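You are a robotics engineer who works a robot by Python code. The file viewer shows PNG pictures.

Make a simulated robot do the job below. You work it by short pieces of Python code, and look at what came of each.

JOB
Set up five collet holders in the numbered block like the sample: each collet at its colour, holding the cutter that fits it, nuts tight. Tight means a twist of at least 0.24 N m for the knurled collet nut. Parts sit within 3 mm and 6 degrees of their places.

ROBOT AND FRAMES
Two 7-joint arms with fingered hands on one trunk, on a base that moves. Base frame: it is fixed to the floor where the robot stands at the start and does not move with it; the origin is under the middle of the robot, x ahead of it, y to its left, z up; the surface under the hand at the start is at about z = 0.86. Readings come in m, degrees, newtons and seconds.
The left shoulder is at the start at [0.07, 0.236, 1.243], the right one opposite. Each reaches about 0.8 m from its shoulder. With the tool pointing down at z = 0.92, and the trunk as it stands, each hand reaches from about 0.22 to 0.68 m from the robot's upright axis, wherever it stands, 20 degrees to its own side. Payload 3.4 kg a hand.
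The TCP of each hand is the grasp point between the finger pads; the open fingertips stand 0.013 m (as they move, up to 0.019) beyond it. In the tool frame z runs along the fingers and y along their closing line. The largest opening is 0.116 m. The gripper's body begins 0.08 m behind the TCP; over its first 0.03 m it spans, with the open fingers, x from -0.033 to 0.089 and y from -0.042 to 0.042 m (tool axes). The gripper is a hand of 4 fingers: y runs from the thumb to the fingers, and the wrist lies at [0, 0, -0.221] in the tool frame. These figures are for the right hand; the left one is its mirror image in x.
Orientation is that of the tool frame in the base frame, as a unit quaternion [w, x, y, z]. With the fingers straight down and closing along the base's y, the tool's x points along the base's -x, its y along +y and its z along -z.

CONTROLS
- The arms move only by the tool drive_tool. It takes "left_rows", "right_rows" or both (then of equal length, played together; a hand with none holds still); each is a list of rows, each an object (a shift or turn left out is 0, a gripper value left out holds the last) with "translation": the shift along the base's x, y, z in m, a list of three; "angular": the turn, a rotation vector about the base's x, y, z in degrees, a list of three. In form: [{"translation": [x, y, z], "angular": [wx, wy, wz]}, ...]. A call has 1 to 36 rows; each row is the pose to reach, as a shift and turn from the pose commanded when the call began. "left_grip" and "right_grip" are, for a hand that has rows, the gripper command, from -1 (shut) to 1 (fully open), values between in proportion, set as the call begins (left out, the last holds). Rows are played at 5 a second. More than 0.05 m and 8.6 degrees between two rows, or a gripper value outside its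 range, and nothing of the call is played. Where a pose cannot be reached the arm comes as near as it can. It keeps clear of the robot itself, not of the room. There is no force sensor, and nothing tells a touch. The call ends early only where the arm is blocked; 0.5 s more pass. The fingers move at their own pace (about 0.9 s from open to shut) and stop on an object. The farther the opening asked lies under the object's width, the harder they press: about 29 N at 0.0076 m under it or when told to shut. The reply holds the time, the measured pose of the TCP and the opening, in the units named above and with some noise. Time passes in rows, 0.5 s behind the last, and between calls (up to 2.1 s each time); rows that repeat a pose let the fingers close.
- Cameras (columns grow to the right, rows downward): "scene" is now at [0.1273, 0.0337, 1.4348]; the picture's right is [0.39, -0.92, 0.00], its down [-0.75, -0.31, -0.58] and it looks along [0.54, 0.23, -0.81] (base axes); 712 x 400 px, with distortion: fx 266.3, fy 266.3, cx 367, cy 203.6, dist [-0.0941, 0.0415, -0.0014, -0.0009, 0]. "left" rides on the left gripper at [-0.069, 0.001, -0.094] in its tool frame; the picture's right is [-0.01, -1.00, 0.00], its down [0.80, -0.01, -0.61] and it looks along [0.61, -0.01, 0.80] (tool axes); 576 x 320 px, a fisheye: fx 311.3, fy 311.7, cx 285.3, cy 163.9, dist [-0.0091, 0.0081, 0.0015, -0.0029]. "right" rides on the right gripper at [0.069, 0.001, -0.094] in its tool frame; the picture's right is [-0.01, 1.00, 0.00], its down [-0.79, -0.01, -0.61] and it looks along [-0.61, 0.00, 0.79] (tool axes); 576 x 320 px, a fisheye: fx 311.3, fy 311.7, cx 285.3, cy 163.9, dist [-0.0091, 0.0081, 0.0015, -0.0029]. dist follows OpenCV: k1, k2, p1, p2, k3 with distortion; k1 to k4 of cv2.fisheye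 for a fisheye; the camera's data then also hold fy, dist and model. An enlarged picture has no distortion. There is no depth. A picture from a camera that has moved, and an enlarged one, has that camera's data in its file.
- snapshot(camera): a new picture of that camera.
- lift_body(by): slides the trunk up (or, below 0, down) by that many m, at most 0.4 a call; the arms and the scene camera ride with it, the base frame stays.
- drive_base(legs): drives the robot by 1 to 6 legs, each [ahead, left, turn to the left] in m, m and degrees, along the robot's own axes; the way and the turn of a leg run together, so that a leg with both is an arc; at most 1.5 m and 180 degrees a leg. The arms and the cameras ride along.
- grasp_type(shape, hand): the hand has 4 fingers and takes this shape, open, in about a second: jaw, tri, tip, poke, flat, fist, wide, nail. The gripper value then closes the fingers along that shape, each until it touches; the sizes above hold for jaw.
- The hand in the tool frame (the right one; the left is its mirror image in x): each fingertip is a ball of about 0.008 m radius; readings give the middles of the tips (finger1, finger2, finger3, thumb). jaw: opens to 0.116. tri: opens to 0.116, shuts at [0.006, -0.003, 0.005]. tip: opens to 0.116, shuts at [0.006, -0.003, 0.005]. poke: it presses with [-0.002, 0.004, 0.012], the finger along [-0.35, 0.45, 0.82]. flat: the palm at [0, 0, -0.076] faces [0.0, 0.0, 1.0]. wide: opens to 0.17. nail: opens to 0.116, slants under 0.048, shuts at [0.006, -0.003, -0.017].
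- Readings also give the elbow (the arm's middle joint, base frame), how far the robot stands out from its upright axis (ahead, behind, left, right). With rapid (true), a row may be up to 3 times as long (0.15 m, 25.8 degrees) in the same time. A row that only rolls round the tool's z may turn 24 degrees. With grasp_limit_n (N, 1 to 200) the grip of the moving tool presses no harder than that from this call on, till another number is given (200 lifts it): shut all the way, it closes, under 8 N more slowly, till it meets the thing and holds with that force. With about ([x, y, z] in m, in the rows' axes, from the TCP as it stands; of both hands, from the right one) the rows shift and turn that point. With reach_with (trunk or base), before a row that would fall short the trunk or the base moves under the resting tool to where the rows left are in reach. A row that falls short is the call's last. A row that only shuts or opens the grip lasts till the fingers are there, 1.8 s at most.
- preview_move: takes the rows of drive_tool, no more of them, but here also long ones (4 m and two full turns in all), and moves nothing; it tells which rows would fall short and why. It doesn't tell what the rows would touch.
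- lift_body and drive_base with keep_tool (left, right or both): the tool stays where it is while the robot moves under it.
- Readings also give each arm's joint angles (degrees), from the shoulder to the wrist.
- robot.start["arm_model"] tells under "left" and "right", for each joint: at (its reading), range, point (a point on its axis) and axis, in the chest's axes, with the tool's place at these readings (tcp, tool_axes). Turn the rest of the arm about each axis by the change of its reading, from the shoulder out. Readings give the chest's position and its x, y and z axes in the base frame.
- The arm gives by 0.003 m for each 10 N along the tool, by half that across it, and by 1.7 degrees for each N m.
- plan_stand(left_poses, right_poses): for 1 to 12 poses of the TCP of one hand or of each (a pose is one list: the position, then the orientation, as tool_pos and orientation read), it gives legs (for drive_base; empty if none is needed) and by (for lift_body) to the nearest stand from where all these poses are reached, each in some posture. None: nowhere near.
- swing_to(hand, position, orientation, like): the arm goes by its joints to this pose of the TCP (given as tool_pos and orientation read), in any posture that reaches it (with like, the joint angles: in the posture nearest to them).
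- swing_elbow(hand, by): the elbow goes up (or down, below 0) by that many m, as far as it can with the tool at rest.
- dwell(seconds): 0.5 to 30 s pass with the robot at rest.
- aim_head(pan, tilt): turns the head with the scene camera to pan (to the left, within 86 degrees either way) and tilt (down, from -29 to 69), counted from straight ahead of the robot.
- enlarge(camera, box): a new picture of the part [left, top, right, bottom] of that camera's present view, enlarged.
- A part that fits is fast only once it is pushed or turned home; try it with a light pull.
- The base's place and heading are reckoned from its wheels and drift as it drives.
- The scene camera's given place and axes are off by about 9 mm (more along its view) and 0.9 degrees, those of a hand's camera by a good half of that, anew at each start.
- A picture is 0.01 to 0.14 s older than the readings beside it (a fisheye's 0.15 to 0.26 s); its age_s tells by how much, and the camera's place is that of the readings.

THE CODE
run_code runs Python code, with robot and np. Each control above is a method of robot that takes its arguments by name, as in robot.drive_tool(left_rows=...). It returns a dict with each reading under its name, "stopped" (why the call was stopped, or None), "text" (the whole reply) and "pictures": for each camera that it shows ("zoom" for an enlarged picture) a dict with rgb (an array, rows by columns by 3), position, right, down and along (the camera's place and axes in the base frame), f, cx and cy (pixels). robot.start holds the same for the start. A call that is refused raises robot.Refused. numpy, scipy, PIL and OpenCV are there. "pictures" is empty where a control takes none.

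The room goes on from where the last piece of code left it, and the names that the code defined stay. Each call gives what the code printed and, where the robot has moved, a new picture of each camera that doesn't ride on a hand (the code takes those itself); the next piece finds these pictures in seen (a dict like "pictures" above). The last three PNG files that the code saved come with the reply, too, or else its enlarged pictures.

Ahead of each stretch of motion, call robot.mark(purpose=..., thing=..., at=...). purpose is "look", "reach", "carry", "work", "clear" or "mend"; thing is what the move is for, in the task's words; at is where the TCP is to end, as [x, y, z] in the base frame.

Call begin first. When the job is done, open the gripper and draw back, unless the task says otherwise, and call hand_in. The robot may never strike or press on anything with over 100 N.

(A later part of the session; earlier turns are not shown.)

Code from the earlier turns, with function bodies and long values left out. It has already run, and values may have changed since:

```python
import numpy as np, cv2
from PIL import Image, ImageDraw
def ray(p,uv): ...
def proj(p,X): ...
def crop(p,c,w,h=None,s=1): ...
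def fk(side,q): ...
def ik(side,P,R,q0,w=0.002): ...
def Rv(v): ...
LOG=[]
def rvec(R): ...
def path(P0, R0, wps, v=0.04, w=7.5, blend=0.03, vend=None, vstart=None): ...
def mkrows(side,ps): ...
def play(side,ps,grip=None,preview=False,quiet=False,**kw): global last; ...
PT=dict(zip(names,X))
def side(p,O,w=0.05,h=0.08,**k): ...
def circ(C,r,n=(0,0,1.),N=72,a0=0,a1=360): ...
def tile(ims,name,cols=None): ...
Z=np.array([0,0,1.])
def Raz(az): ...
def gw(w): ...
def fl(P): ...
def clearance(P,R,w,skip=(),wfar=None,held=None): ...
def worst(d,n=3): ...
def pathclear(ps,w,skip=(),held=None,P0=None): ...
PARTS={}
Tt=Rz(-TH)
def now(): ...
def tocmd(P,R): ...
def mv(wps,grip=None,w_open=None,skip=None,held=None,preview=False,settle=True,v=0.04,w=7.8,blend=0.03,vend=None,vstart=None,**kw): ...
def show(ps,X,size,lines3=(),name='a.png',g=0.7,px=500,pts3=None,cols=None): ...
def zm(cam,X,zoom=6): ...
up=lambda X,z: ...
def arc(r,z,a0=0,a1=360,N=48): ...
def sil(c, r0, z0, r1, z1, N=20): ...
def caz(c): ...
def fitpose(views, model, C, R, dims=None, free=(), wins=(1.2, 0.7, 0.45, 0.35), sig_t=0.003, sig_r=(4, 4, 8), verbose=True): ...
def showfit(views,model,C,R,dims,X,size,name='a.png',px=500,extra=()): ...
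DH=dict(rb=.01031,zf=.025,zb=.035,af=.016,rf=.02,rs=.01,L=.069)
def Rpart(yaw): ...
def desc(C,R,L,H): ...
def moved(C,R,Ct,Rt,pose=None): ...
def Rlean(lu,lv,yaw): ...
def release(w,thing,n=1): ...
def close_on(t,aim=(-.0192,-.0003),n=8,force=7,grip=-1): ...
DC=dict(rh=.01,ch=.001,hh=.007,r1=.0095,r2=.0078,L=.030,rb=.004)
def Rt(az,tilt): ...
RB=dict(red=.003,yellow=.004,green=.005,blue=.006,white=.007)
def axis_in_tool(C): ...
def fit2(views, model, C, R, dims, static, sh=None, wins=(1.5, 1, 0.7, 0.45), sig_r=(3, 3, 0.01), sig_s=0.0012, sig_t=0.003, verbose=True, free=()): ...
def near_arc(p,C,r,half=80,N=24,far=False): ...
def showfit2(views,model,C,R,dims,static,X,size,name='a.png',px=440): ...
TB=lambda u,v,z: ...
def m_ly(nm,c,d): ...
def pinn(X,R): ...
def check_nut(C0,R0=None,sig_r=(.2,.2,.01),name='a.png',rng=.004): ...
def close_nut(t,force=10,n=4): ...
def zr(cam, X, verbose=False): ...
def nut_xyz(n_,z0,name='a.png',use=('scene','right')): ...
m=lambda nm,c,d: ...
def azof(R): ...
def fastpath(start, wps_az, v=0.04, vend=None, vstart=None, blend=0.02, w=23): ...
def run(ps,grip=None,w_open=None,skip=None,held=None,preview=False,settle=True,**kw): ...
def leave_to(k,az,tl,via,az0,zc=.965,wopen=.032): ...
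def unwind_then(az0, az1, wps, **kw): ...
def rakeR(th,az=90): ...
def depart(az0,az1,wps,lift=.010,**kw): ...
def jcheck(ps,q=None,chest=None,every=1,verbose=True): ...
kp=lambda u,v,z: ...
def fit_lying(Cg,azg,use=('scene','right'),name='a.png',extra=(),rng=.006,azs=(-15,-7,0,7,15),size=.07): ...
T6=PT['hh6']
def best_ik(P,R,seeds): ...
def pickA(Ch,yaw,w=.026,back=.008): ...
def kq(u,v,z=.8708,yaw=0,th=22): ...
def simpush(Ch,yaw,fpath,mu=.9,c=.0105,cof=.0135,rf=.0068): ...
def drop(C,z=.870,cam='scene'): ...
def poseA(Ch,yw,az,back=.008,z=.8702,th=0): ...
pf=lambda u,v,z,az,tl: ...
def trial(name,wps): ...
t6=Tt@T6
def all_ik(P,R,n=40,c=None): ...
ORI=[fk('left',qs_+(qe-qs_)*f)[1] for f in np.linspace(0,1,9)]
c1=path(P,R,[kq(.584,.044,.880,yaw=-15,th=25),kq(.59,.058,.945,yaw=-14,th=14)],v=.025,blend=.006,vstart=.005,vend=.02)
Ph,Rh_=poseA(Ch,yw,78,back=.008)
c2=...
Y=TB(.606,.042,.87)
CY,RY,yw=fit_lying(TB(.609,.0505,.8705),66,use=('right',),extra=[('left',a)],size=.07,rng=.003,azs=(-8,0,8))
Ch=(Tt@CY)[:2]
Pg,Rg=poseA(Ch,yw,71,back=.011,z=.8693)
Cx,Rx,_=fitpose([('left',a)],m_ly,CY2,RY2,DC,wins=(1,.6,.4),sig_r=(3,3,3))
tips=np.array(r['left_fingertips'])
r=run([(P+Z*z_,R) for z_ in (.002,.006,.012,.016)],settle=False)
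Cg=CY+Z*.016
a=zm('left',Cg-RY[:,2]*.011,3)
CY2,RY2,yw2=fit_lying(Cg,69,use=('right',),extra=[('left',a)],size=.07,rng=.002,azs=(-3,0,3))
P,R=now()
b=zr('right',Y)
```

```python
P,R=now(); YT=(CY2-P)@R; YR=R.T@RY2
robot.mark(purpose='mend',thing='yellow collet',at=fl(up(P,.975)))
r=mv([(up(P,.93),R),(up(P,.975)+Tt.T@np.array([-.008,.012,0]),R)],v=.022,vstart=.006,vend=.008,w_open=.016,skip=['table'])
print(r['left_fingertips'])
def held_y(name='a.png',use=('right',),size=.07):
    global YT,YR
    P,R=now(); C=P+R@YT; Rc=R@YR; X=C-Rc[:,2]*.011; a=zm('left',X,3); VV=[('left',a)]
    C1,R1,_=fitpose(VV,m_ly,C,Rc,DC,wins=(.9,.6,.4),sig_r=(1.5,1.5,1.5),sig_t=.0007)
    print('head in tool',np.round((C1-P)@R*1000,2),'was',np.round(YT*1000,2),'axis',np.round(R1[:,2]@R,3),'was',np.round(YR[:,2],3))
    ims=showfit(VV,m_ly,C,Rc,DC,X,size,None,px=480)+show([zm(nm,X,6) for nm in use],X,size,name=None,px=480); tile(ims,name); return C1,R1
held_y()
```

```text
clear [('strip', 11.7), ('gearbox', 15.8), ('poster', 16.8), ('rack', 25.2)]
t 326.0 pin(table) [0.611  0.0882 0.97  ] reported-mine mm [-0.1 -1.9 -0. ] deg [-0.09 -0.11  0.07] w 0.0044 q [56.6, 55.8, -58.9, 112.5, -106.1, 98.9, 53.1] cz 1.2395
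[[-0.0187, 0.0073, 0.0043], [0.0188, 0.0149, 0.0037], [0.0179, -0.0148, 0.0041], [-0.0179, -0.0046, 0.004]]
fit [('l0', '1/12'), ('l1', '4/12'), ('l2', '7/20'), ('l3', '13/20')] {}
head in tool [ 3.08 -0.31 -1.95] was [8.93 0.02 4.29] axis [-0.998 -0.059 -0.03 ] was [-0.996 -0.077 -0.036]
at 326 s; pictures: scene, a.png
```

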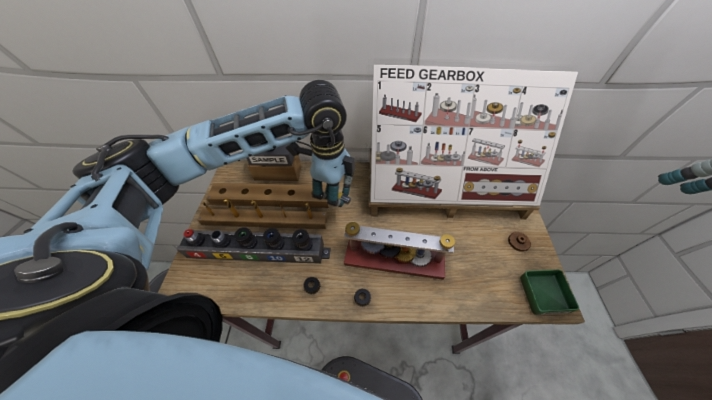

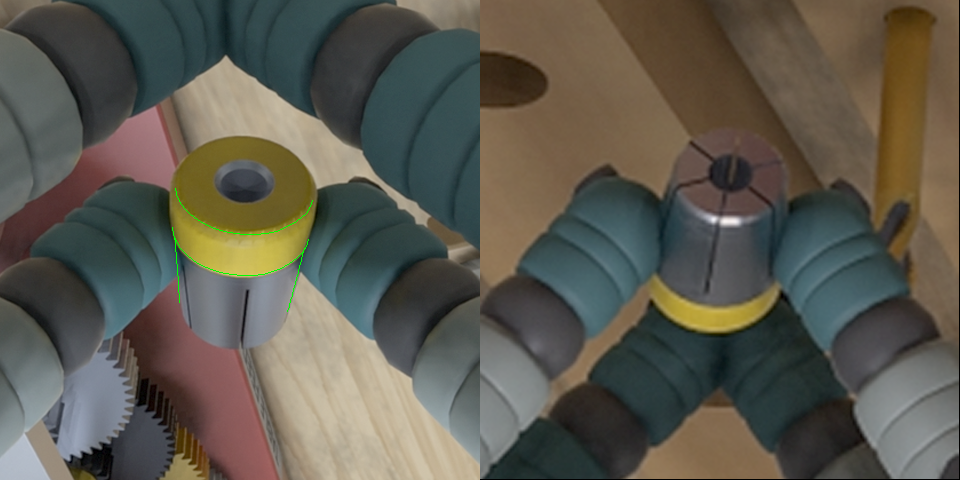

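```python
R0_=Rt(270,-88); n_=R0_@YR[:,2]; Rend=Rv(np.degrees(np.cross(n_,Z)))@R0_; print(Rend@YR[:,2])
PY=YT-YR[:,2]*.011
pq=lambda u,v,z,R:(TB(u,v,z)-R@PY,R)
pos=[(.565,.095,1.0),(.53,.135,1.008),(.495,.17,1.01),(.475,.2,1.01),(.47,.232,1.008),(.478,.268,1.003),(.497,.303,.997)]
wps=[pq(*p_,R_) for p_,R_ in zip(pos,ORI[1:8])]+[pq(t6[0],t6[1],.988,Rend),pq(t6[0],t6[1],T6[2]+.0255,Rend)]
held=np.array([np.r_[YT-YR[:,2]*d_,.0105] for d_ in (.006,.014,.021)])
psY=path(*now(),wps,v=.03,w=7,blend=.02,vstart=.006,vend=.003)
print(len(psY),pathclear(psY,.016,['table'],held=held,P0=now())); o=jcheck(psY); print(np.round(np.abs(np.diff(o[:,:7],axis=0)).max(0)))
print([round(np.linalg.norm(rvec(p_[1]@now()[1].T))) for p_ in psY])
play('left',[tocmd(*p_) for p_ in psY],preview=True);
print(worst(clearance(*pq(t6[0],t6[1],T6[2]+.010,Rend),.026),4))
Image.new('RGB',(8,8)).save('a.png')
```

```text
[-0.0001 -0.      1.    ]
32 [('Hhole6', 4.7), ('K4', 17.6), ('Hhole4', 19.1), ('N8', 26.5)]
margins [84. 48. 61. 33. 60.  0. 48.] err [0. 0.] q end [ 18.  95. -86.  72.  20. 102. 123.]
[2. 2. 2. 2. 5. 3. 4.]
[3, 7, 14, 21, 28, 35, 42, 48, 55, 62, 69, 76, 83, 89, 96, 103, 110, 117, 124, 130, 137, 144, 151, 158, 164, 171, 178, 175, 169, 164, 163, 163]
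32 rows: left hand would fall short: row 28, 29, 30, 31, 32 (row 28: joint 3, 6 at its end (1 is at the shoulder); short by 0.011 m and 311.0 degrees; another posture of the arm reaches the last pose; with reach_with the robot looks for a place from which the rows are in reach)
[('Hhole6', 3.8), ('Hhole4', 8.5), ('K4', 9.4), ('block', 17.9)]
at 326 s; pictures: scene, a.png
```

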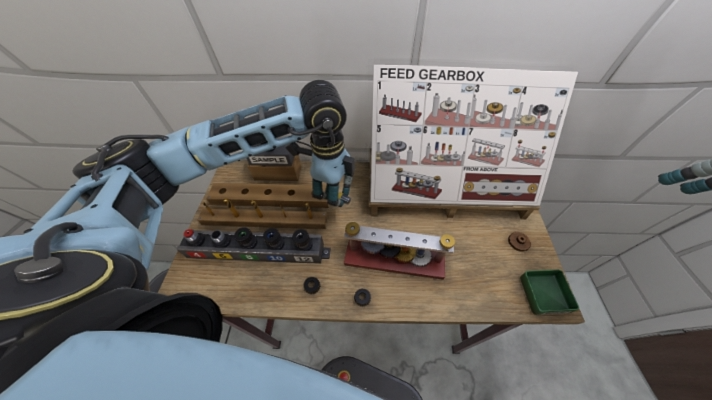

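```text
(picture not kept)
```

```python
print(np.round(o[:,5]))
pos=[(.56,.095,.985),(.515,.132,.985),(.478,.163,.988),(.455,.19,.99),(.452,.218,.993),(.465,.252,.995),(.49,.295,.994)]
wps=[pq(*p_,R_) for p_,R_ in zip(pos,ORI[1:8])]+[pq(t6[0],t6[1],.988,Rend),pq(t6[0],t6[1],T6[2]+.0255,Rend)]
psY=path(*now(),wps,v=.03,w=7,blend=.02,vstart=.006,vend=.003)
print(len(psY),pathclear(psY,.016,['table'],held=held,P0=now())); o=jcheck(psY); print(np.round(o[:,5]))
play('left',[tocmd(*p_) for p_ in psY[:26]],preview=True);
import dis; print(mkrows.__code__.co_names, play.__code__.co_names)
Image.new('RGB',(8,8)).save('a.png')
```

```text
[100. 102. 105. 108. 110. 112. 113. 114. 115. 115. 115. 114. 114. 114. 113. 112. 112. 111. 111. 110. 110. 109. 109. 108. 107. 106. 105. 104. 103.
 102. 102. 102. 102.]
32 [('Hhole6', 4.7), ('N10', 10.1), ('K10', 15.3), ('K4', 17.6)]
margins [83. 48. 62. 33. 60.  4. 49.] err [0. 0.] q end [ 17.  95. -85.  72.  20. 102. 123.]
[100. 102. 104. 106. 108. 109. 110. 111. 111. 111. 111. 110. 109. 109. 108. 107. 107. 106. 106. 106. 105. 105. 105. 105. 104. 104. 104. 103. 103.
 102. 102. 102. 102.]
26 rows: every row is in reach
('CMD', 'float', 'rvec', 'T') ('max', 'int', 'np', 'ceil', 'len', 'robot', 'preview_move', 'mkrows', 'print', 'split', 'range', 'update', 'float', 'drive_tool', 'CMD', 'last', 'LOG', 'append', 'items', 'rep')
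at 326 s; pictures: scene, a.png
```

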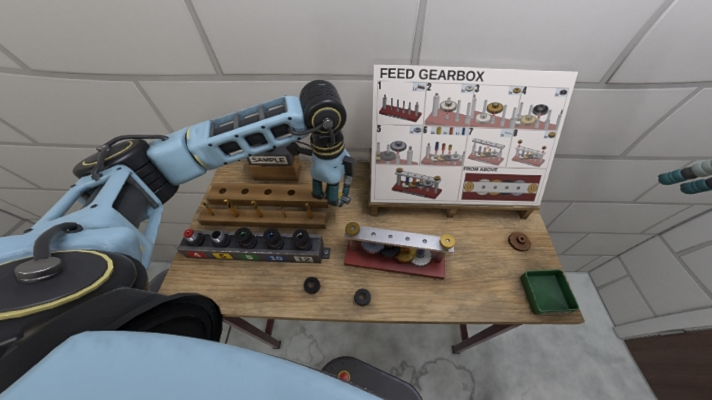

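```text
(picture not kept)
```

```python
robot.mark(purpose='mend',thing='yellow collet',at=fl(wps[-1][0]))
r=mv(wps[:6],v=.03,w=7,blend=.02,vstart=.006,vend=.010,w_open=.016,skip=['table'],held=held)
print(r['left_fingertips']); held_y(use=('right','scene'));
mv(wps[6:],v=.03,w=7,blend=.02,vstart=.01,vend=.003,w_open=.016,skip=['table'],held=held,preview=True);
```

```text
clear [('N10', 10.1), ('K10', 15.2), ('Hhole10', 19.2), ('N8', 19.6)]
t 331.3 pin(table) [0.4504 0.2602 1.0299] reported-mine mm [ 0.2  0.  -0.9] deg [-0.14 -0.14  0.12] w 0.0043 q [26.3, 93.8, -72.5, 87.6, -11.7, 104.1, 106.4] cz 1.2414
[[-0.0187, 0.0073, 0.0043], [0.0188, 0.0149, 0.0037], [0.0179, -0.0148, 0.0041], [-0.0179, -0.0046, 0.004]]
fit [('l0', '5/12'), ('l1', '4/12'), ('l2', '14/20'), ('l3', '12/20')] {}
head in tool [13.85  0.47  9.39] was [8.93 0.02 4.29] axis [-0.992 -0.033  0.123] was [-0.996 -0.077 -0.036]
clear [('Hhole6', 4.7), ('K4', 17.6), ('Hhole4', 19.1), ('block', 29.0)]
12 rows: every row is in reach
at 331 s; pictures: scene, a.png
```

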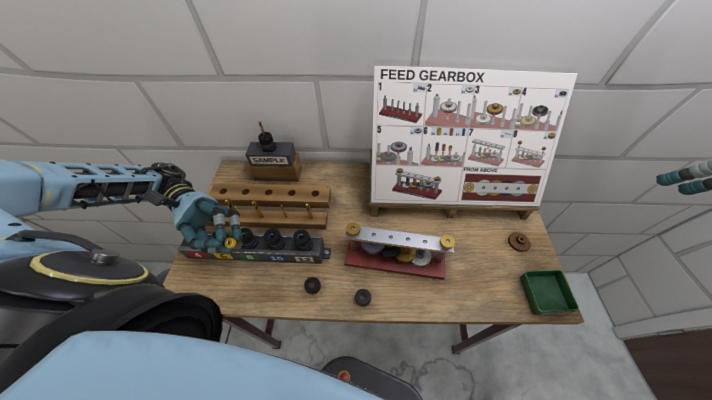

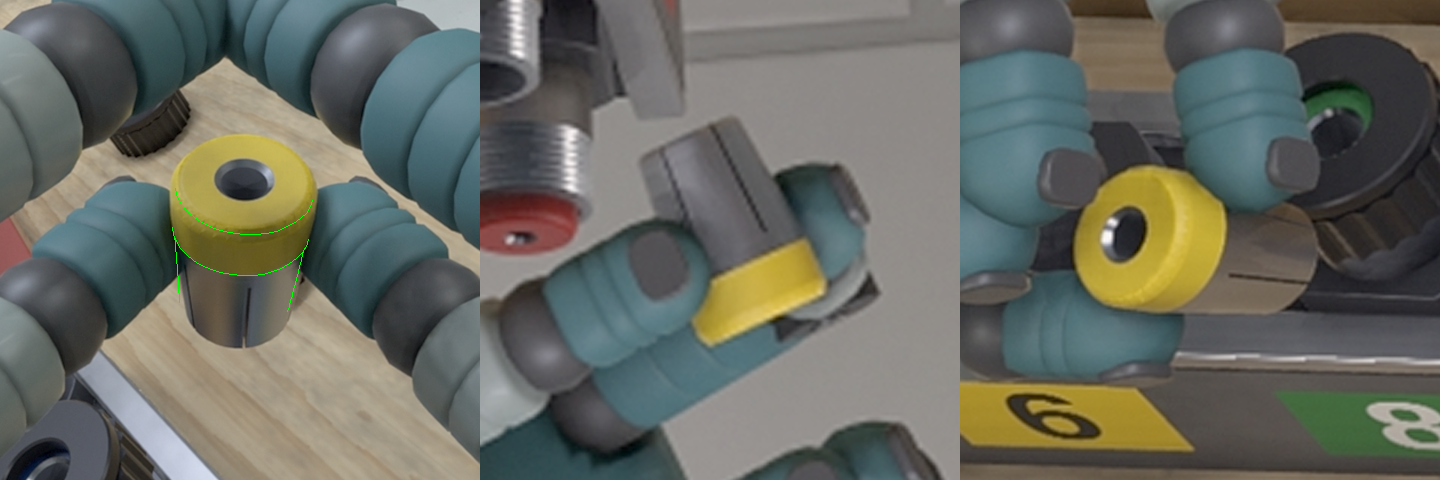

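```python
wps2=wps[6:-1]+[pq(t6[0],t6[1],T6[2]+.028,Rend)]
r=mv(wps2,v=.03,w=7,blend=.015,vstart=.01,vend=.003,w_open=.016,skip=['table'],held=held)
P,R=now(); C=P+R@YT; Rc=R@YR; X=T6+Z*.016
VV=[('left',zm('left',X,2.4)),('scene',zr('scene',X)),('right',zr('right',X))]
L=[circ(C,.009),circ(C-Z*.008,.00995),circ(C-Z*.0285,.008),circ(T6,.0103)]
show([p for _,p in VV],X,.075,lines3=L,name='a.png',px=560);
```

```text
clear [('Hhole6', 7.2), ('K4', 19.4), ('Hhole4', 21.1), ('N8', 30.3)]
t 333.9 pin(table) [0.5157 0.3298 1.0037] reported-mine mm [-1.1 -1.  -1.4] deg [-0.14 -0.34  0.14] w 0.0043 q [16.1, 95.7, -84.5, 73.3, 20.4, 101.4, 122.0] cz 1.2414
at 334 s; pictures: scene, a.png
```

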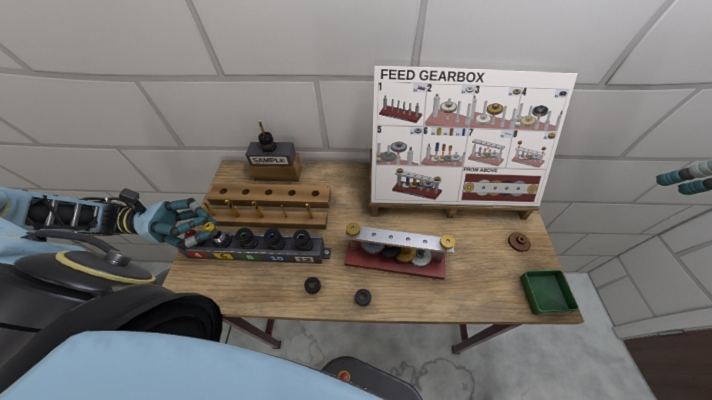

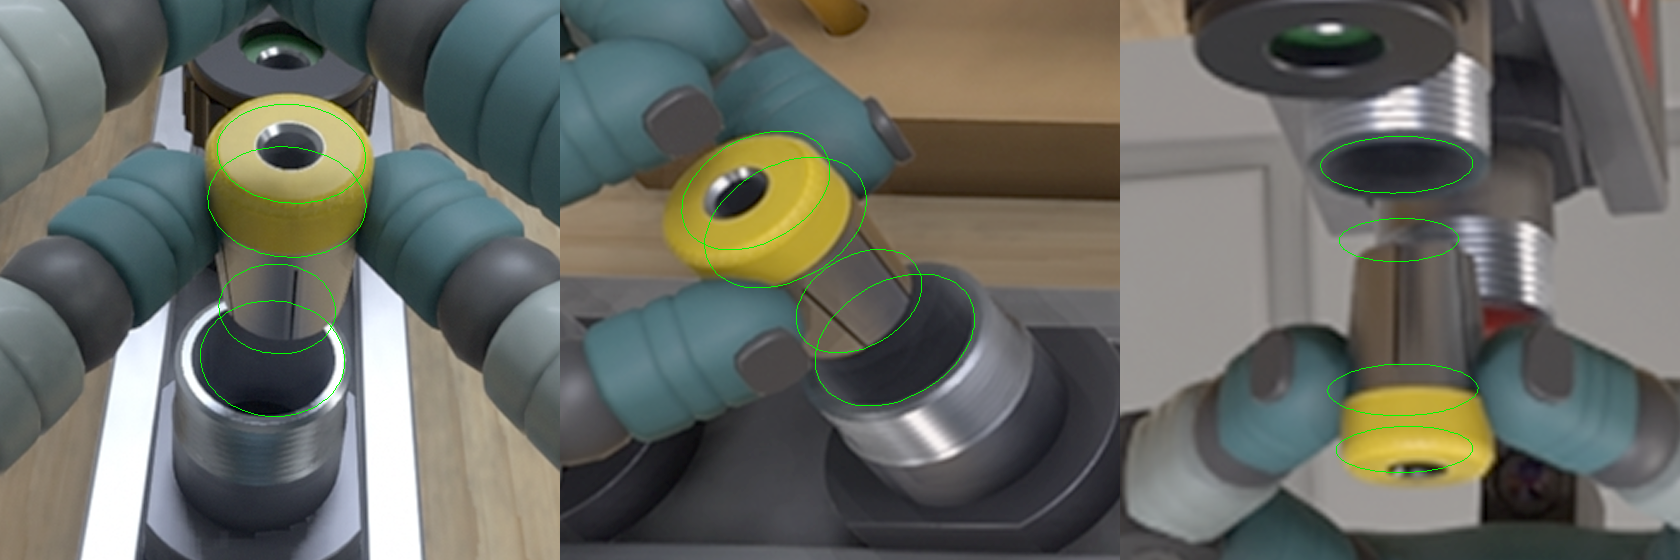

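```python
def m_up(nm,c,d):
    az=caz(c); return sil(c,d['r1']+.0002,-.013,d['r2']+.0003,-.025,12)+[arc(d['rh'],-d['hh'],az-75,az+75,20),arc(RB['yellow'],0,0,350,30),arc(d['r2']-.0002,-d['L'],az-65,az+65,14)]
def st_bore6(nm,p):
    return [near_arc(p,T6,DH['rb'],60,20)]+([] if nm=='right' else [])
Cg=C+Tt.T@np.array([-.0022,.0012,.0005])
C2,R2,V,sh=fit2(VV,m_up,Cg,Rc,DC,st_bore6,sh=Tt.T@np.array([-.0015,.001,0]),wins=(1.5,1,.7,.45),sig_r=(2,2,.01),sig_s=.002)
desc(C2,R2,.0285,T6); print('in tool',np.round((C2-sh-P)@R*1000,2),np.round(YT*1000,2))
showfit2(V,m_up,C2,R2,DC,st_bore6,X,.075,'a.png',px=560)
```

```text
fit l0:1/12 l1:5/12 l2:14/20 l3:23/30 l4:3/14 ls0:20/20 s0:11/12 s1:0/12 s2:7/20 s3:21/30 s4:14/14 ss0:15/20 r0:9/12 r1:8/12 r2:0/20 r3:12/30 r4:9/14 rs0:17/20 | shifts [[-1.47, -1.09, -1.6], [0.03, -0.1, 0.08], [0.38, 0.33, 0.93]] {}
top-H [-1.11  1.37 40.49] end-H [-1.9  -0.43 12.06] lean(u,v) deg [1.59 3.61] yaw -95.68
in tool [5.91 0.15 1.72] [8.93 0.02 4.29]
at 334 s; pictures: a.png
```

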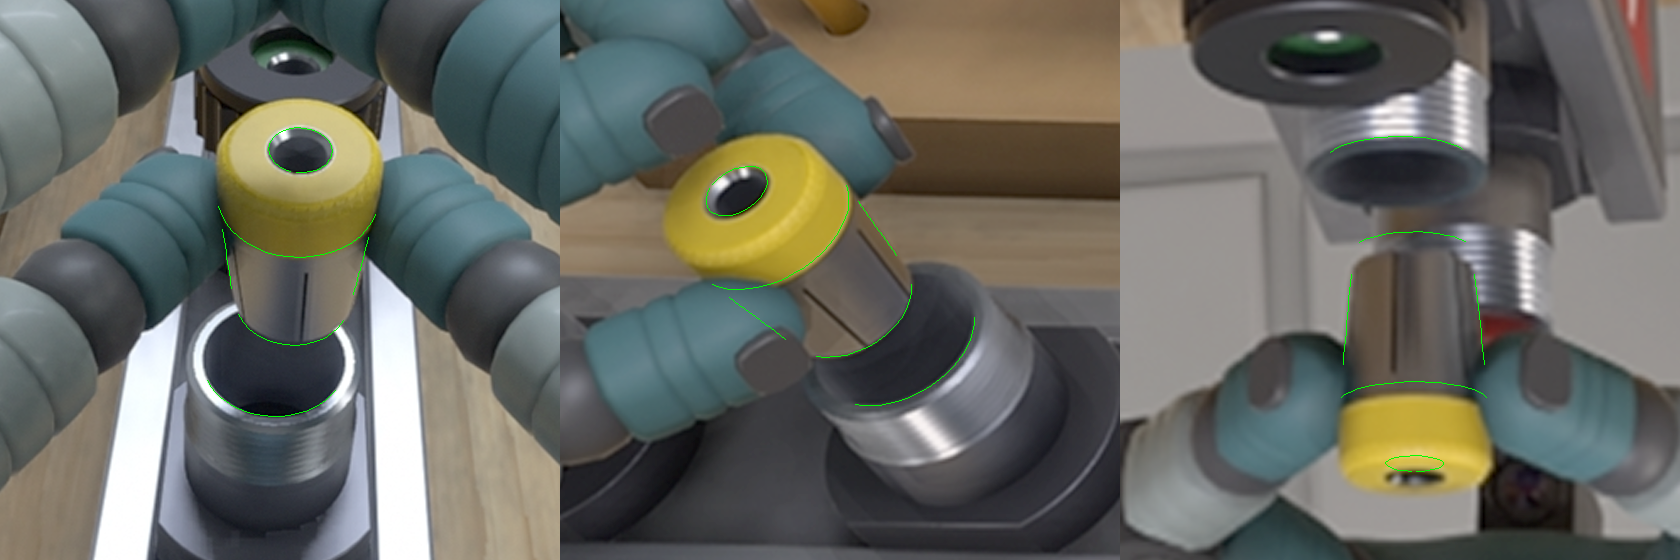

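```python
def cropof(p,X,size,px):
    w=size*p['f']/((np.asarray(X)-p['position'])@p['along']); return crop(p,proj(p,X),w,w,px/w)
def tri_rays(obs,wts=None):
    A=np.zeros((3,3)); b=np.zeros(3)
    for i,(p,uv) in enumerate(obs):
        d=ray(p,np.array(uv,float)); d=d/np.linalg.norm(d); M=(np.eye(3)-np.outer(d,d))*(1 if wts is None else wts[i]); A+=M; b+=M@p['position']
    X=np.linalg.solve(A,b); return X,[round(float(np.linalg.norm(np.cross(X-p['position'],ray(p,np.array(uv,float)))))*1000,2) for p,uv in obs]
Q={nm:cropof(p,X,.075,560) for nm,p in VV}
Hd,e=tri_rays([(Q['scene'],(177,192)),(Q['right'],(298,470))]); print(np.round(Tt@(Hd-T6)*1000,2),e)
C2,R2,_=fitpose(VV[1:],m_up,Hd,Rc,DC,wins=(.8,.6,.45),sig_r=(2,2,.01),sig_t=.001); desc(C2,R2,.0285,T6)
C2,R2,V,sh=fit2(VV,m_up,C2,R2,DC,st_bore6,sh=C2-C,wins=(.7,.5,.4),sig_r=(2,2,.01),sig_s=.004)
desc(C2,R2,.0285,T6); print('in tool',np.round((C2-sh-P)@R*1000,2),np.round(YT*1000,2))
showfit2(V,m_up,C2,R2,DC,st_bore6,X,.075,'a.png',px=560)
```

```text
[-1.75  0.55 41.56] [0.14, 0.14]
fit [('s0', '11/12'), ('s1', '0/12'), ('s2', '11/20'), ('s3', '24/30'), ('s4', '14/14'), ('r0', '7/12'), ('r1', '7/12'), ('r2', '9/20'), ('r3', '22/30'), ('r4', '1/14')] {}
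top-H [-1.83  0.54 41.48] end-H [-2.28 -0.78 13.02] lean(u,v) deg [0.91 2.66] yaw -95.71
fit l0:8/12 l1:5/12 l2:13/20 l3:27/30 l4:0/14 ls0:13/20 s0:12/12 s1:0/12 s2:11/20 s3:22/30 s4:14/14 ss0:18/20 r0:7/12 r1:7/12 r2:10/20 r3:28/30 r4:3/14 rs0:20/20 | shifts [[-1.92, -2.59, -1.69], [0.09, -0.17, -0.12], [-0.12, -0.26, -0.4]] {}
top-H [-1.51  0.55 41.04] end-H [-2.33 -0.88 12.59] lean(u,v) deg [1.66 2.87] yaw -95.7
in tool [5.29 0.15 1.02] [8.93 0.02 4.29]
at 334 s; pictures: a.png
```

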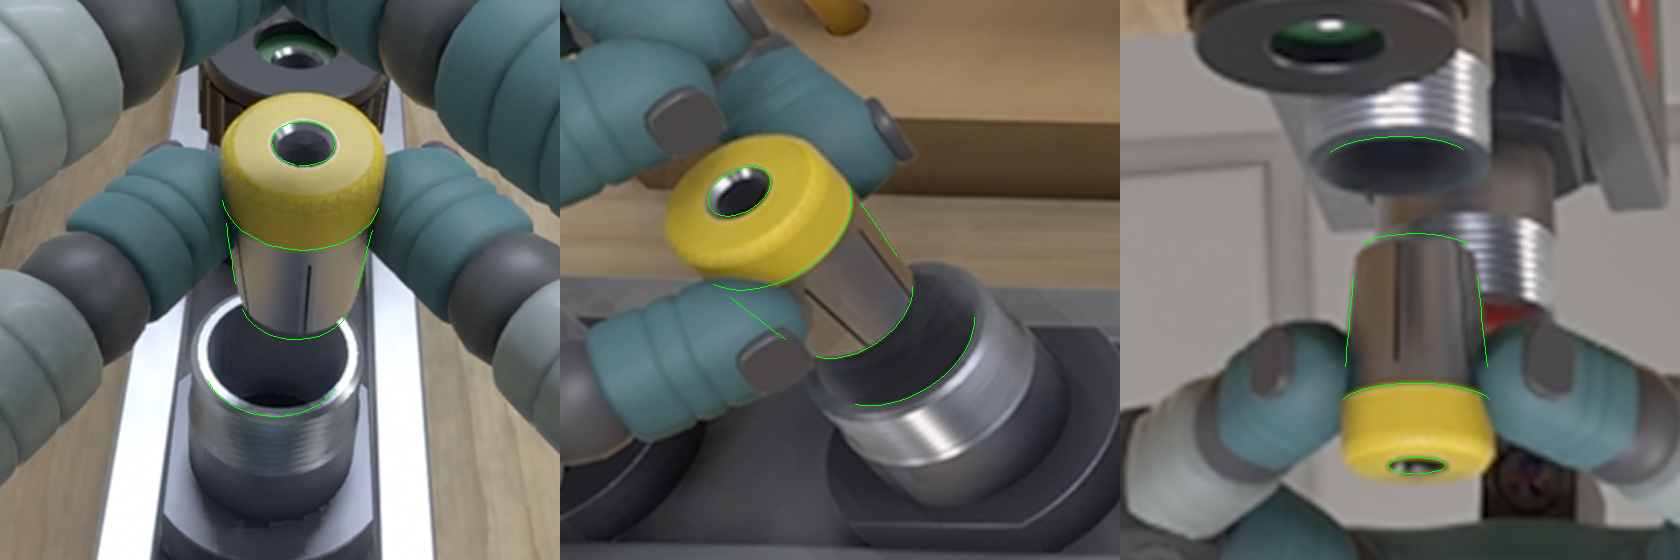

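```python
Cc=T6+Tt.T@np.array([-.0017,.00055,.0413]); Rcc=Rlean(1.2,2.6,0); P,R=now()
at=lambda z:moved(Cc,Rcc,T6+Z*z,Rpart(0),(P,R))
robot.mark(purpose='mend',thing='yellow collet',at=fl(at(.022)[0]))
ps=path(P,R,[at(.035),at(.022)],v=.005,w=2,blend=.002,vstart=.003,vend=.002)
print(pathclear(ps,.016,['table','Hhole6'],P0=(P,R)))
r=run(ps); print(r['left_fingertips'])
X=T6+Z*.008; VV=[('left',zm('left',X,2.4)),('scene',zr('scene',X)),('right',zr('right',X))]
Cq=T6+Z*.022
show([p for _,p in VV],X,.075,lines3=[circ(Cq,.0038),circ(Cq-Z*.008,.00995),circ(T6,.0103)],name='a.png',px=560);
```

```text
[('Hhole4', 10.5), ('K4', 10.6), ('block', 21.3), ('c12', 34.7)]
t 335.6 pin(table) [0.5169 0.3281 0.9844] reported-mine mm [-1.   0.1 -1.4] deg [-0.17 -0.12  0.13] w 0.0043 q [15.8, 93.8, -84.3, 71.6, 19.1, 99.1, 120.6] cz 1.2414
[[-0.0187, 0.0073, 0.0043], [0.0188, 0.0149, 0.0037], [0.0179, -0.0148, 0.0041], [-0.0179, -0.0046, 0.004]]
at 336 s; pictures: scene, a.png
```

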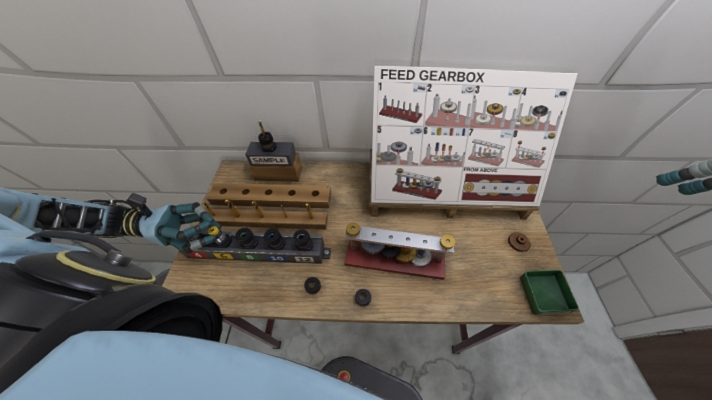

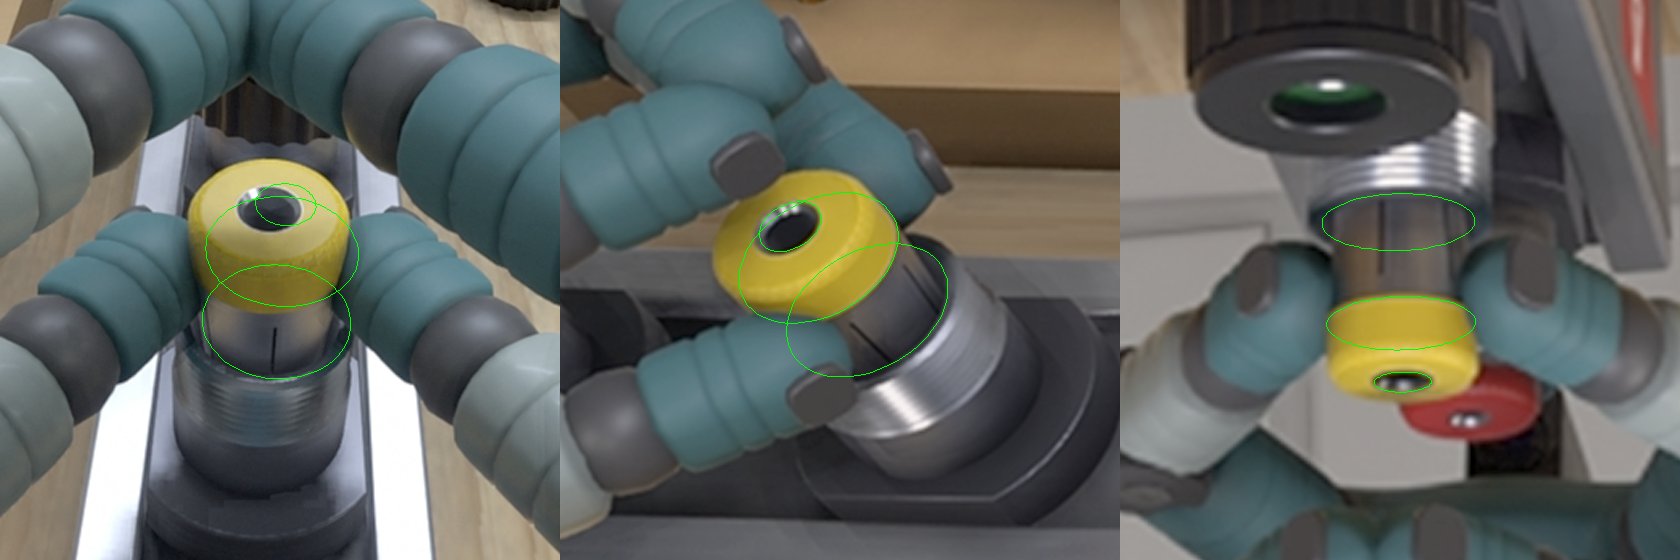

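```python
P,R=now(); r=run([(P-Z*.002,R)],settle=False)
r=release(.025,'yellow collet')
VV=[('left',zm('left',X,2.4)),('scene',zr('scene',X)),('right',zr('right',X))]
Cq=T6+Z*.0042
show([p for _,p in VV],X,.075,lines3=[circ(Cq,.0038),circ(T6,.0103)],name='a.png',px=560);
```

```text
t 336.2 pin(table) [0.5169 0.3281 0.9824] reported-mine mm [-1.1  1.2 -1.5] deg [-0.14 -0.1   0.11] w 0.0043 q [15.8, 93.4, -84.3, 71.0, 19.1, 99.3, 120.6] cz 1.2414
released 337.2 0.0252
at 337 s; pictures: scene, a.png
```

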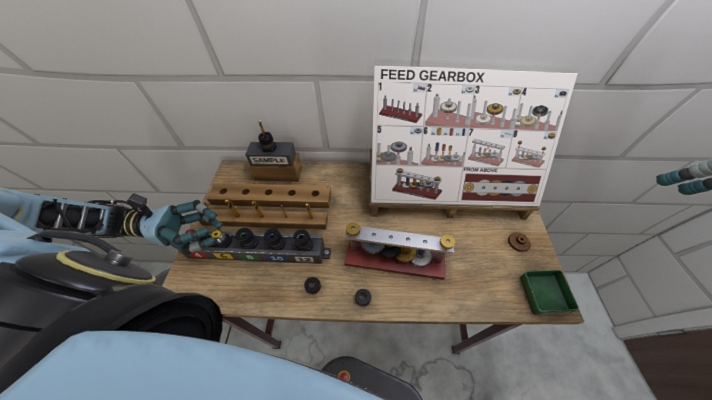

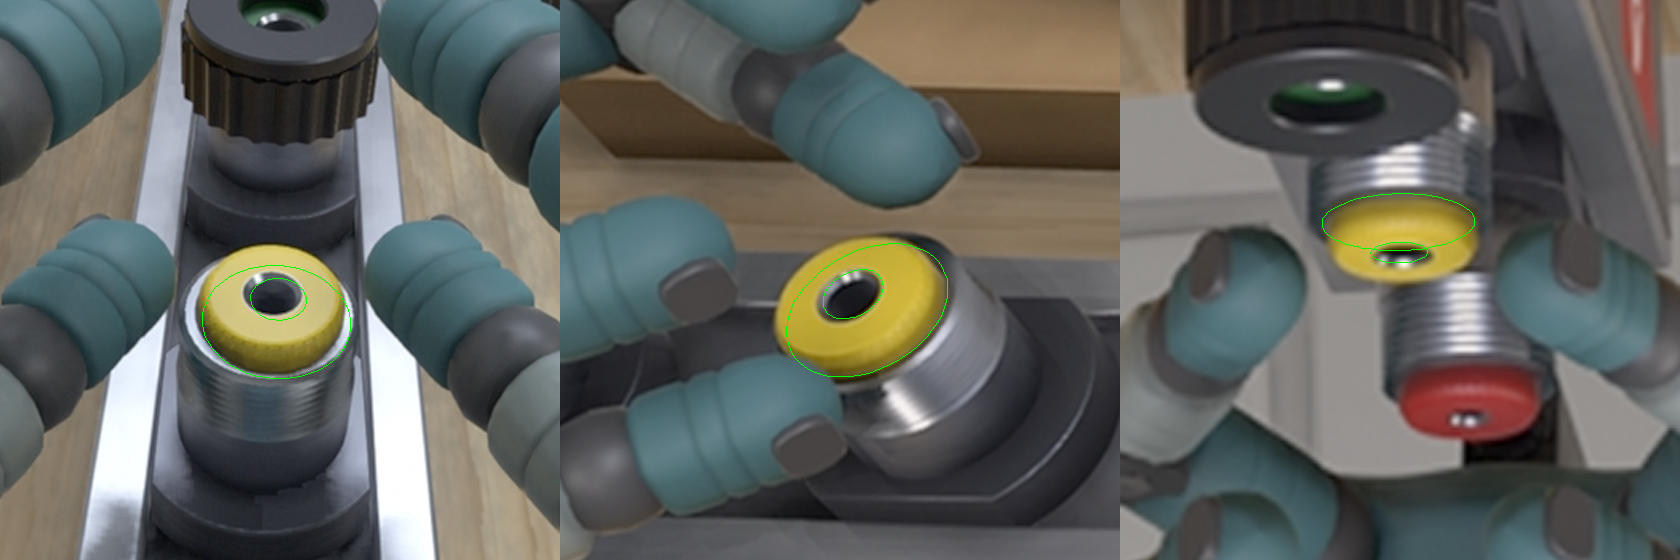

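```python
PARTS['K6']=[(PT['hh6']+Z*.0043,.01)]
ch=np.array(LOG[-1][0]['chest position']); 
def Rl(az,lu,lv): return Tt.T@Rv([-lv,lu,0])@Tt@Raz(az)   # wrist leans toward +u by lu, +v by lv
for k in ('nutA','nutB'):
    G=PT[k]-Z*.0065; print(k,Tt@G)
    for az_ in (-20,0,20,40,60,120,140,150,160,170,180):
        out=[]
        for lu,lv in ((0,0),(2,-2)):
            R=Rl(az_,lu,lv); P=pinn(G,R)[0]; q,e,ea=ik('left',P-ch,R,[35,70,-50,135,-120,85,np.clip(az_,-170,170)])
            out.append((worst(clearance(P,R,.032,skip=['table',k]),1)[0],np.round(q[[3,5,6]]).tolist(),round(e*1000+ea,1)))
        print('  ',az_,out)
```

```text
nutA [0.4313 0.1146 0.8716]
   -20 [(('block', 8.3), [142.0, 85.0, -20.0], np.float64(0.0)), (('block', 7.1), [140.0, 88.0, -20.0], np.float64(0.0))]
   0 [(('N12', 11.1), [142.0, 85.0, 0.0], np.float64(0.0)), (('N12', 8.9), [140.0, 88.0, -0.0], np.float64(0.0))]
   20 [(('N12', 11.1), [142.0, 85.0, 20.0], np.float64(0.0)), (('N12', 8.4), [140.0, 88.0, 20.0], np.float64(0.0))]
   40 [(('block', 2.9), [142.0, 85.0, 40.0], np.float64(0.0)), (('block', 3.2), [140.0, 88.0, 40.0], np.float64(0.0))]
   60 [(('block', -7.6), [142.0, 85.0, 60.0], np.float64(0.0)), (('block', -8.9), [140.0, 88.0, 60.0], np.float64(0.0))]
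   120 [(('block', -7.6), [142.0, 85.0, 120.0], np.float64(0.0)), (('block', -8.9), [141.0, 88.0, 120.0], np.float64(0.0))]
   140 [(('block', -2.6), [142.0, 85.0, 140.0], np.float64(0.0)), (('block', -3.8), [141.0, 88.0, 140.0], np.float64(0.0))]
   150 [(('block', 2.2), [142.0, 85.0, 150.0], np.float64(0.0)), (('block', 1.0), [141.0, 88.0, 150.0], np.float64(0.0))]
   160 [(('block', 8.3), [142.0, 85.0, 160.0], np.float64(0.0)), (('block', 7.1), [140.0, 88.0, 160.0], np.float64(0.0))]
   170 [(('block', 15.6), [142.0, 85.0, 170.0], np.float64(0.0)), (('block', 14.3), [140.0, 88.0, 170.0], np.float64(0.0))]
   180 [(('block', 23.7), [142.0, 94.0, 172.0], np.float64(0.0)), (('block', 22.5), [140.0, 98.0, 172.0], np.float64(0.0))]
nutB [0.4084 0.0022 0.8716]
   -20 [(('gearbox', 3.1), [131.0, 100.0, -9.0], np.float64(0.0)), (('gearbox', -1.7), [129.0, 102.0, -9.0], np.float64(0.0))]
   0 [(('gearbox', -9.0), [131.0, 100.0, 11.0], np.float64(0.0)), (('gearbox', -9.4), [129.0, 102.0, 11.0], np.float64(0.0))]
   20 [(('gearbox', -10.5), [131.0, 100.0, 31.0], np.float64(0.0)), (('gearbox', -13.6), [129.0, 102.0, 31.0], np.float64(0.0))]
   40 [(('gearbox', 14.6), [131.0, 100.0, 51.0], np.float64(0.0)), (('gearbox', 9.8), [129.0, 102.0, 51.0], np.float64(0.0))]
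   60 [(('gearbox', 14.0), [131.0, 100.0, 71.0], np.float64(0.0)), (('gearbox', 12.6), [129.0, 102.0, 71.0], np.float64(0.0))]
   120 [(('gearbox', 15.4), [131.0, 100.0, 131.0], np.float64(0.0)), (('gearbox', 14.0), [129.0, 102.0, 131.0], np.float64(0.0))]
   140 [(('gearbox', 22.8), [131.0, 100.0, 151.0], np.float64(0.0)), (('gearbox', 21.4), [129.0, 102.0, 151.0], np.float64(0.0))]
   150 [(('gearbox', 28.7), [131.0, 100.0, 161.0], np.float64(0.0)), (('gearbox', 27.8), [129.0, 102.0, 161.0], np.float64(0.0))]
   160 [(('gearbox', 33.7), [131.0, 100.0, 171.0], np.float64(0.0)), (('gearbox', 33.1), [129.0, 102.0, 171.0], np.float64(0.0))]
   170 [(('gearbox', 39.3), [131.0, 108.0, 172.0], np.float64(0.0)), (('gearbox', 39.0), [129.0, 110.0, 172.0], np.float64(0.0))]
   180 [(('gearbox', 36.5), [131.0, 114.0, 172.0], np.float64(0.0)), (('gearbox', 35.6), [130.0, 115.0, 172.0], np.float64(3.2))]
at 337 s; pictures: none, as the robot has not moved
```

```python
P,R=now(); q0_=np.array(LOG[-1][0]['left_joint angles']); G=PT['nutA']-Z*.0065
Rpre=Rl(163,16,-4); Ppre=pinn(G+Z*.05+Tt.T@np.array([.004,0,0]),Rpre)[0]
q1_=ik('left',Ppre-ch,Rpre,[35,70,-50,135,-120,85,160])[0]; print(np.round(q1_))
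q0b=ik('left',P+Z*.04-ch,R,q0_)[0]
OR2=[]
for f in np.linspace(0,1,7):
    q=q0b+(q1_-q0b)*f; P_,R_,_=fk('left',q); P_=P_+ch; OR2.append(R_)
    print(round(f,2),np.round(Tt@P_,3),'z axis',np.round(Tt@R_[:,2],2),'x',np.round(Tt@R_[:,0],2),'rel',np.round(np.linalg.norm(rvec(R_@R.T))),worst(clearance(P_,R_,.032),1))
```

```text
[  34.   66.  -54.  134. -101.   98.  157.]
0.0 [0.516 0.335 1.004] z axis [-0.   -1.   -0.08] x [-0.06  0.08 -1.  ] rel 0.0 [('K6', 36.3)]
0.17 [0.45  0.263 0.988] z axis [-0.4  -0.91 -0.  ] x [-0.12  0.05 -0.99] rel 24.0 [('K4', -10.7)]
0.33 [0.392 0.223 0.978] z axis [-0.74 -0.67 -0.01] x [-0.05  0.08 -1.  ] rel 48.0 [('Hhole6', -5.7)]
0.5 [0.356 0.205 0.96 ] z axis [-0.92 -0.35 -0.17] x [ 0.15  0.08 -0.99] rel 70.0 [('N8', -9.6)]
0.67 [0.353 0.191 0.936] z axis [-0.9  -0.06 -0.44] x [ 0.44  0.   -0.9 ] rel 90.0 [('N10', -2.1)]
0.83 [0.384 0.163 0.918] z axis [-0.66  0.1  -0.74] x [ 0.73 -0.14 -0.67] rel 107.0 [('N12', 17.3)]
1.0 [0.436 0.114 0.926] z axis [-0.28  0.07 -0.96] x [ 0.92 -0.28 -0.28] rel 123.0 [('N12', 7.1)]
at 337 s; pictures: none, as the robot has not moved
```

```python
pos=[(.516,.335,1.0),(.472,.275,1.012),(.432,.228,1.008),(.40,.19,.995),(.39,.16,.972),(.40,.132,.945),(.424,.114,.918)]
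Rh_=Rl(164,7,-3); Rg=Rl(165,1.5,-1.5)
wps=[(TB(*p_),R_) for p_,R_ in zip(pos,OR2)]+[pinn(G+Z*.021,Rh_)]
ps=path(P,R,wps,v=.04,w=7.8,blend=.02,vstart=.01,vend=.005)
print(len(ps),pathclear(ps,.032,['table'],P0=(P,R))); o=jcheck(ps); print(np.round(o[:,3]),np.round(o[:,5]))
o2=jcheck([pinn(G,Rg)],q=o[-1,:7]); print(worst(clearance(*pinn(G,Rg),.032,skip=['nutA'])))
play('left',[tocmd(*p_) for p_ in ps+[pinn(G,Rg)]],preview=True); Image.new('RGB',(8,8)).save('a.png')
```

```text
24 [('N8', 7.7), ('K6', 7.9), ('nutA', 8.4), ('Hhole6', 8.8)]
margins [82. 47. 63.  5. 50. 10.  9.] err [0. 0.] q end [  40.   69.  -69.  139. -114.   88.  163.]
[ 74.  78.  80.  83.  85.  88.  90.  93.  96.  99. 102. 105. 108. 111. 114. 117. 120. 124. 127. 131. 135. 137. 139. 139. 139.] [ 99.  99. 100. 102. 103. 103. 104. 105. 105. 105. 105. 105. 104. 104. 104. 102. 102. 100.  98.  95.  93.  91.  89.  88.  88.]
margins [102.  77.  75.   3.  39.  31.   5.] err [0. 0.] q end [  36.   70.  -72.  141. -125.   84.  167.]
[('table', 1.7), ('block', 10.9), ('Hhole12', 18.0)]
25 rows: every row is in reach
at 337 s; pictures: scene, a.png
```

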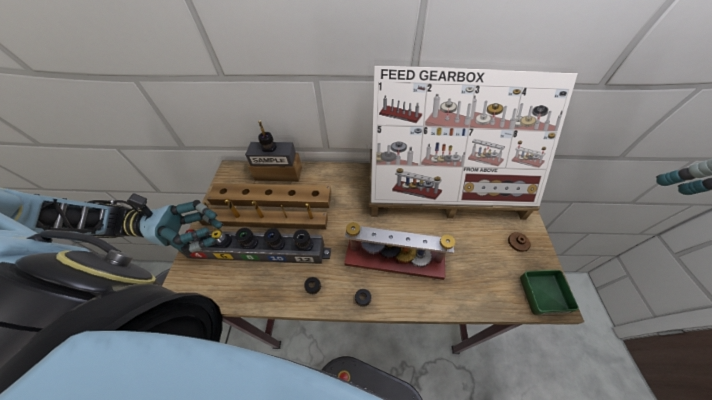

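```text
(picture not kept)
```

```python
pos=[(.516,.335,1.008),(.472,.275,1.024),(.432,.228,1.022),(.40,.19,1.007),(.39,.16,.981),(.40,.132,.950),(.423,.114,.920)]
wps=[(TB(*p_),R_) for p_,R_ in zip(pos,OR2)]+[pinn(G+Z*.021,Rh_)]
ps=path(P,R,wps,v=.04,w=7.8,blend=.02,vstart=.01,vend=.005)
print(len(ps),pathclear(ps,.032,['table','K6','Hhole6'],P0=(P,R))); o=jcheck(ps)
robot.mark(purpose='reach',thing='collet nut',at=fl(pinn(G,Rg)[0]))
r=run(ps,grip=gw(.032))
C1,R1=check_nut(PT['nutA'],name='a.png',rng=.005)
nut_xyz(8,.0086,name='b.png')
```

```text
24 [('nutA', 8.4), ('K4', 12.3), ('Hhole4', 12.8), ('block', 13.5)]
margins [82. 46. 63.  5. 50. 10.  9.] err [0. 0.] q end [  38.   69.  -67.  139. -114.   89.  163.]
t 342.8 pin(table) [0.4132 0.1194 0.8946] reported-mine mm [ 0.5 -0.  -0.6] deg [-0.02 -0.08  0.32] w 0.0308 q [37.2, 68.9, -66.4, 139.5, -114.4, 89.2, 163.4] cz 1.241
fit [('l0', '14/14'), ('l1', '7/14'), ('l2', '9/12'), ('l3', '8/12'), ('l4', '20/24')] {}
top-map [0.15 0.2  1.61] in tool [ 0.0018 -0.      0.0173] lean [ 0.04 -1.2 ]
fit [('s0', '13/30'), ('s1', '16/20'), ('r0', '26/30'), ('r1', '0/20')] {}
nut top-nose [-0.27  0.42  8.31]
at 343 s; pictures: scene, a.png, b.png
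```

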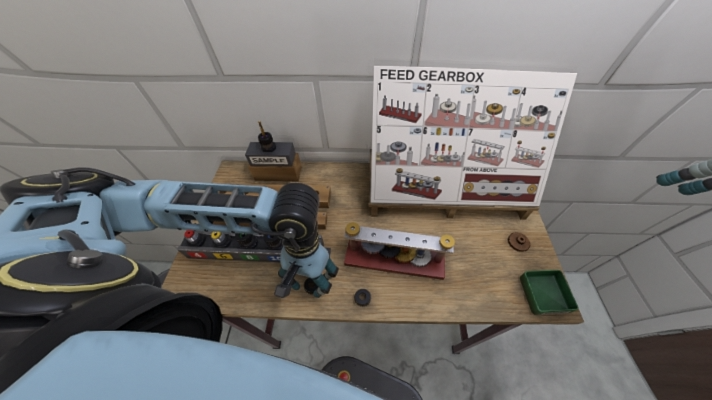

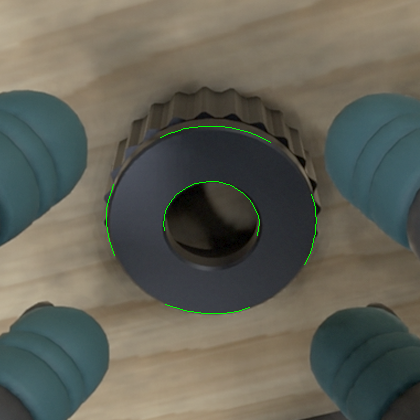

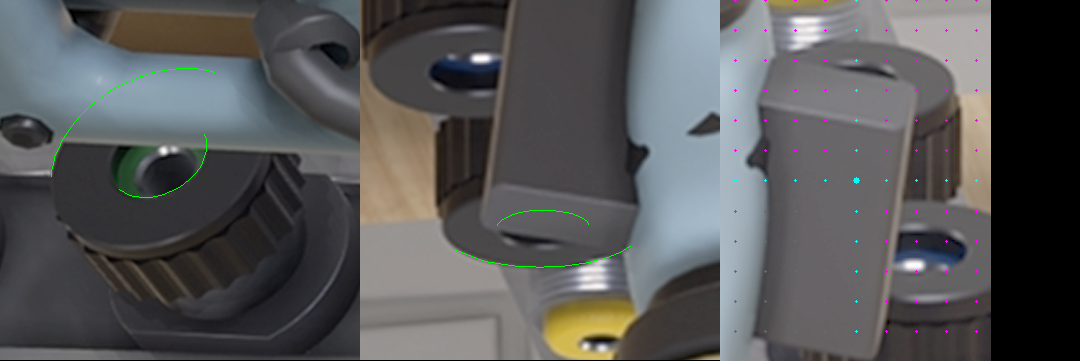

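```python
CN=PT['nutA']+Tt.T@np.array([.0007,.0002,0]); G=CN-Z*.0063
r=mv([pinn(G,Rg)],v=.010,w=3,vstart=.006,vend=.004)
C1,R1=check_nut(CN,name='a.png'); t=axis_in_tool(C1); print(t)
assert np.abs(t[:2]).max()<.002
r=close_nut(t*[.8,1,1])
C1,R1=check_nut(C1,name='b.png',sig_r=(2,2,.01)); P,R=now(); tin=(C1-P)@R; print(tin)
```

```text
t 344.3 pin(table) [0.4137 0.1194 0.8719] reported-mine mm [-1.1  0.4 -1.7] deg [-0.11 -0.01  0.18] w 0.0308 q [33.5, 69.7, -69.3, 141.3, -125.5, 85.0, 166.7] cz 1.241
fit [('l0', '14/14'), ('l1', '14/14'), ('l2', '5/12'), ('l3', '9/12'), ('l4', '17/24')] {}
top-map [-1.1  -0.14  1.29] in tool [-0.0013  0.0003 -0.0031] lean [ 0.03 -0.25]
[-0.001   0.0004  0.0045]
closed t 346.2 0.0114 [[-0.0189, 0.0113, 0.0031], [0.0185, 0.0152, 0.0034], [0.0189, -0.0142, 0.0042], [-0.0186, -0.0091, 0.003]]
fit [('l0', '12/14'), ('l1', '6/14'), ('l2', '10/12'), ('l3', '9/12'), ('l4', '11/24')] {}
top-map [ 0.11 -1.59  1.08] in tool [ 0.      0.0013 -0.0042] lean [ 1.9  -1.39]
[ 0.      0.0013 -0.0042]
at 346 s; pictures: scene, a.png, b.png
```

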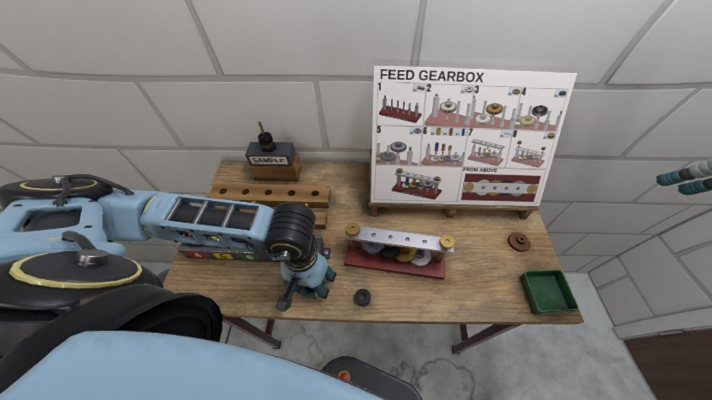

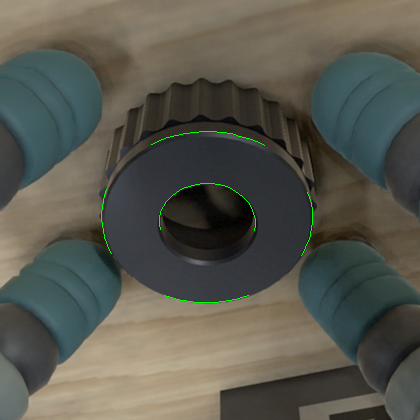

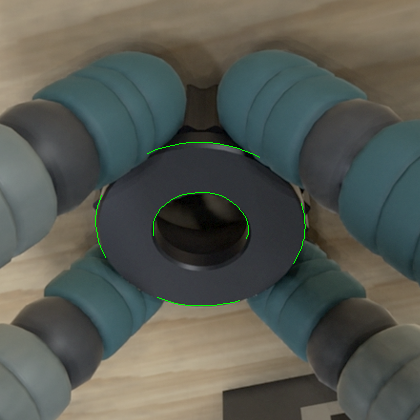

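```python
PARTS.pop('nutA'); P,R=now(); tin=np.array([-.0003,.0008,-.0036]); NR=R.T@Rpart(0)
held=np.array([np.r_[tin+[.009*np.cos(a_),.009*np.sin(a_),.009],.009] for a_ in np.linspace(0,6.28,9)])
pn_=lambda X,R_:(X-R_@tin,R_)
def lvl(az): 
    R_=Raz(az); n=R_@NR[:,2]; return Rv(np.degrees(np.cross(n,Z))*.6)@R_
T_=PT['hh6']; t6=Tt@T_
wps=[pn_(TB(.433,.113,.895),Rl(165,6,-3)),pn_(TB(.44,.112,.955),Rl(163,13,-5)),pn_(TB(.475,.135,.99),Rl(168,11,-2)),pn_(TB(.51,.24,.992),Rl(192,5,0)),pn_(T_+Z*.046,lvl(215)),pn_(T_+Z*.0255,lvl(215))]
ps=path(P,R,wps,v=.035,w=7.8,blend=.018,vstart=.006,vend=.003)
print(len(ps),pathclear(ps,.013,['table'],held=held,P0=(P,R))); o=jcheck(ps); print(np.round(o[:,3]),np.round(o[:,6]))
play('left',[tocmd(*p_) for p_ in ps],preview=True); Image.new('RGB',(8,8)).save('a.png')
```

```text
13 [('K6', 3.0), ('Hhole6', 7.0), ('N12', 10.7), ('block', 10.8)]
margins [101.  27.  75.   4.  44.  17.   7.] err [0. 0.] q end [ 46. 120. -72. 131. -87.  62. 161.]
[140. 139. 138. 137. 137. 137. 137. 136. 135. 134. 132. 131. 131. 131.] [165. 163. 161. 159. 157. 157. 157. 157. 157. 158. 159. 160. 161. 161.]
13 rows: every row is in reach
at 346 s; pictures: scene, a.png
```

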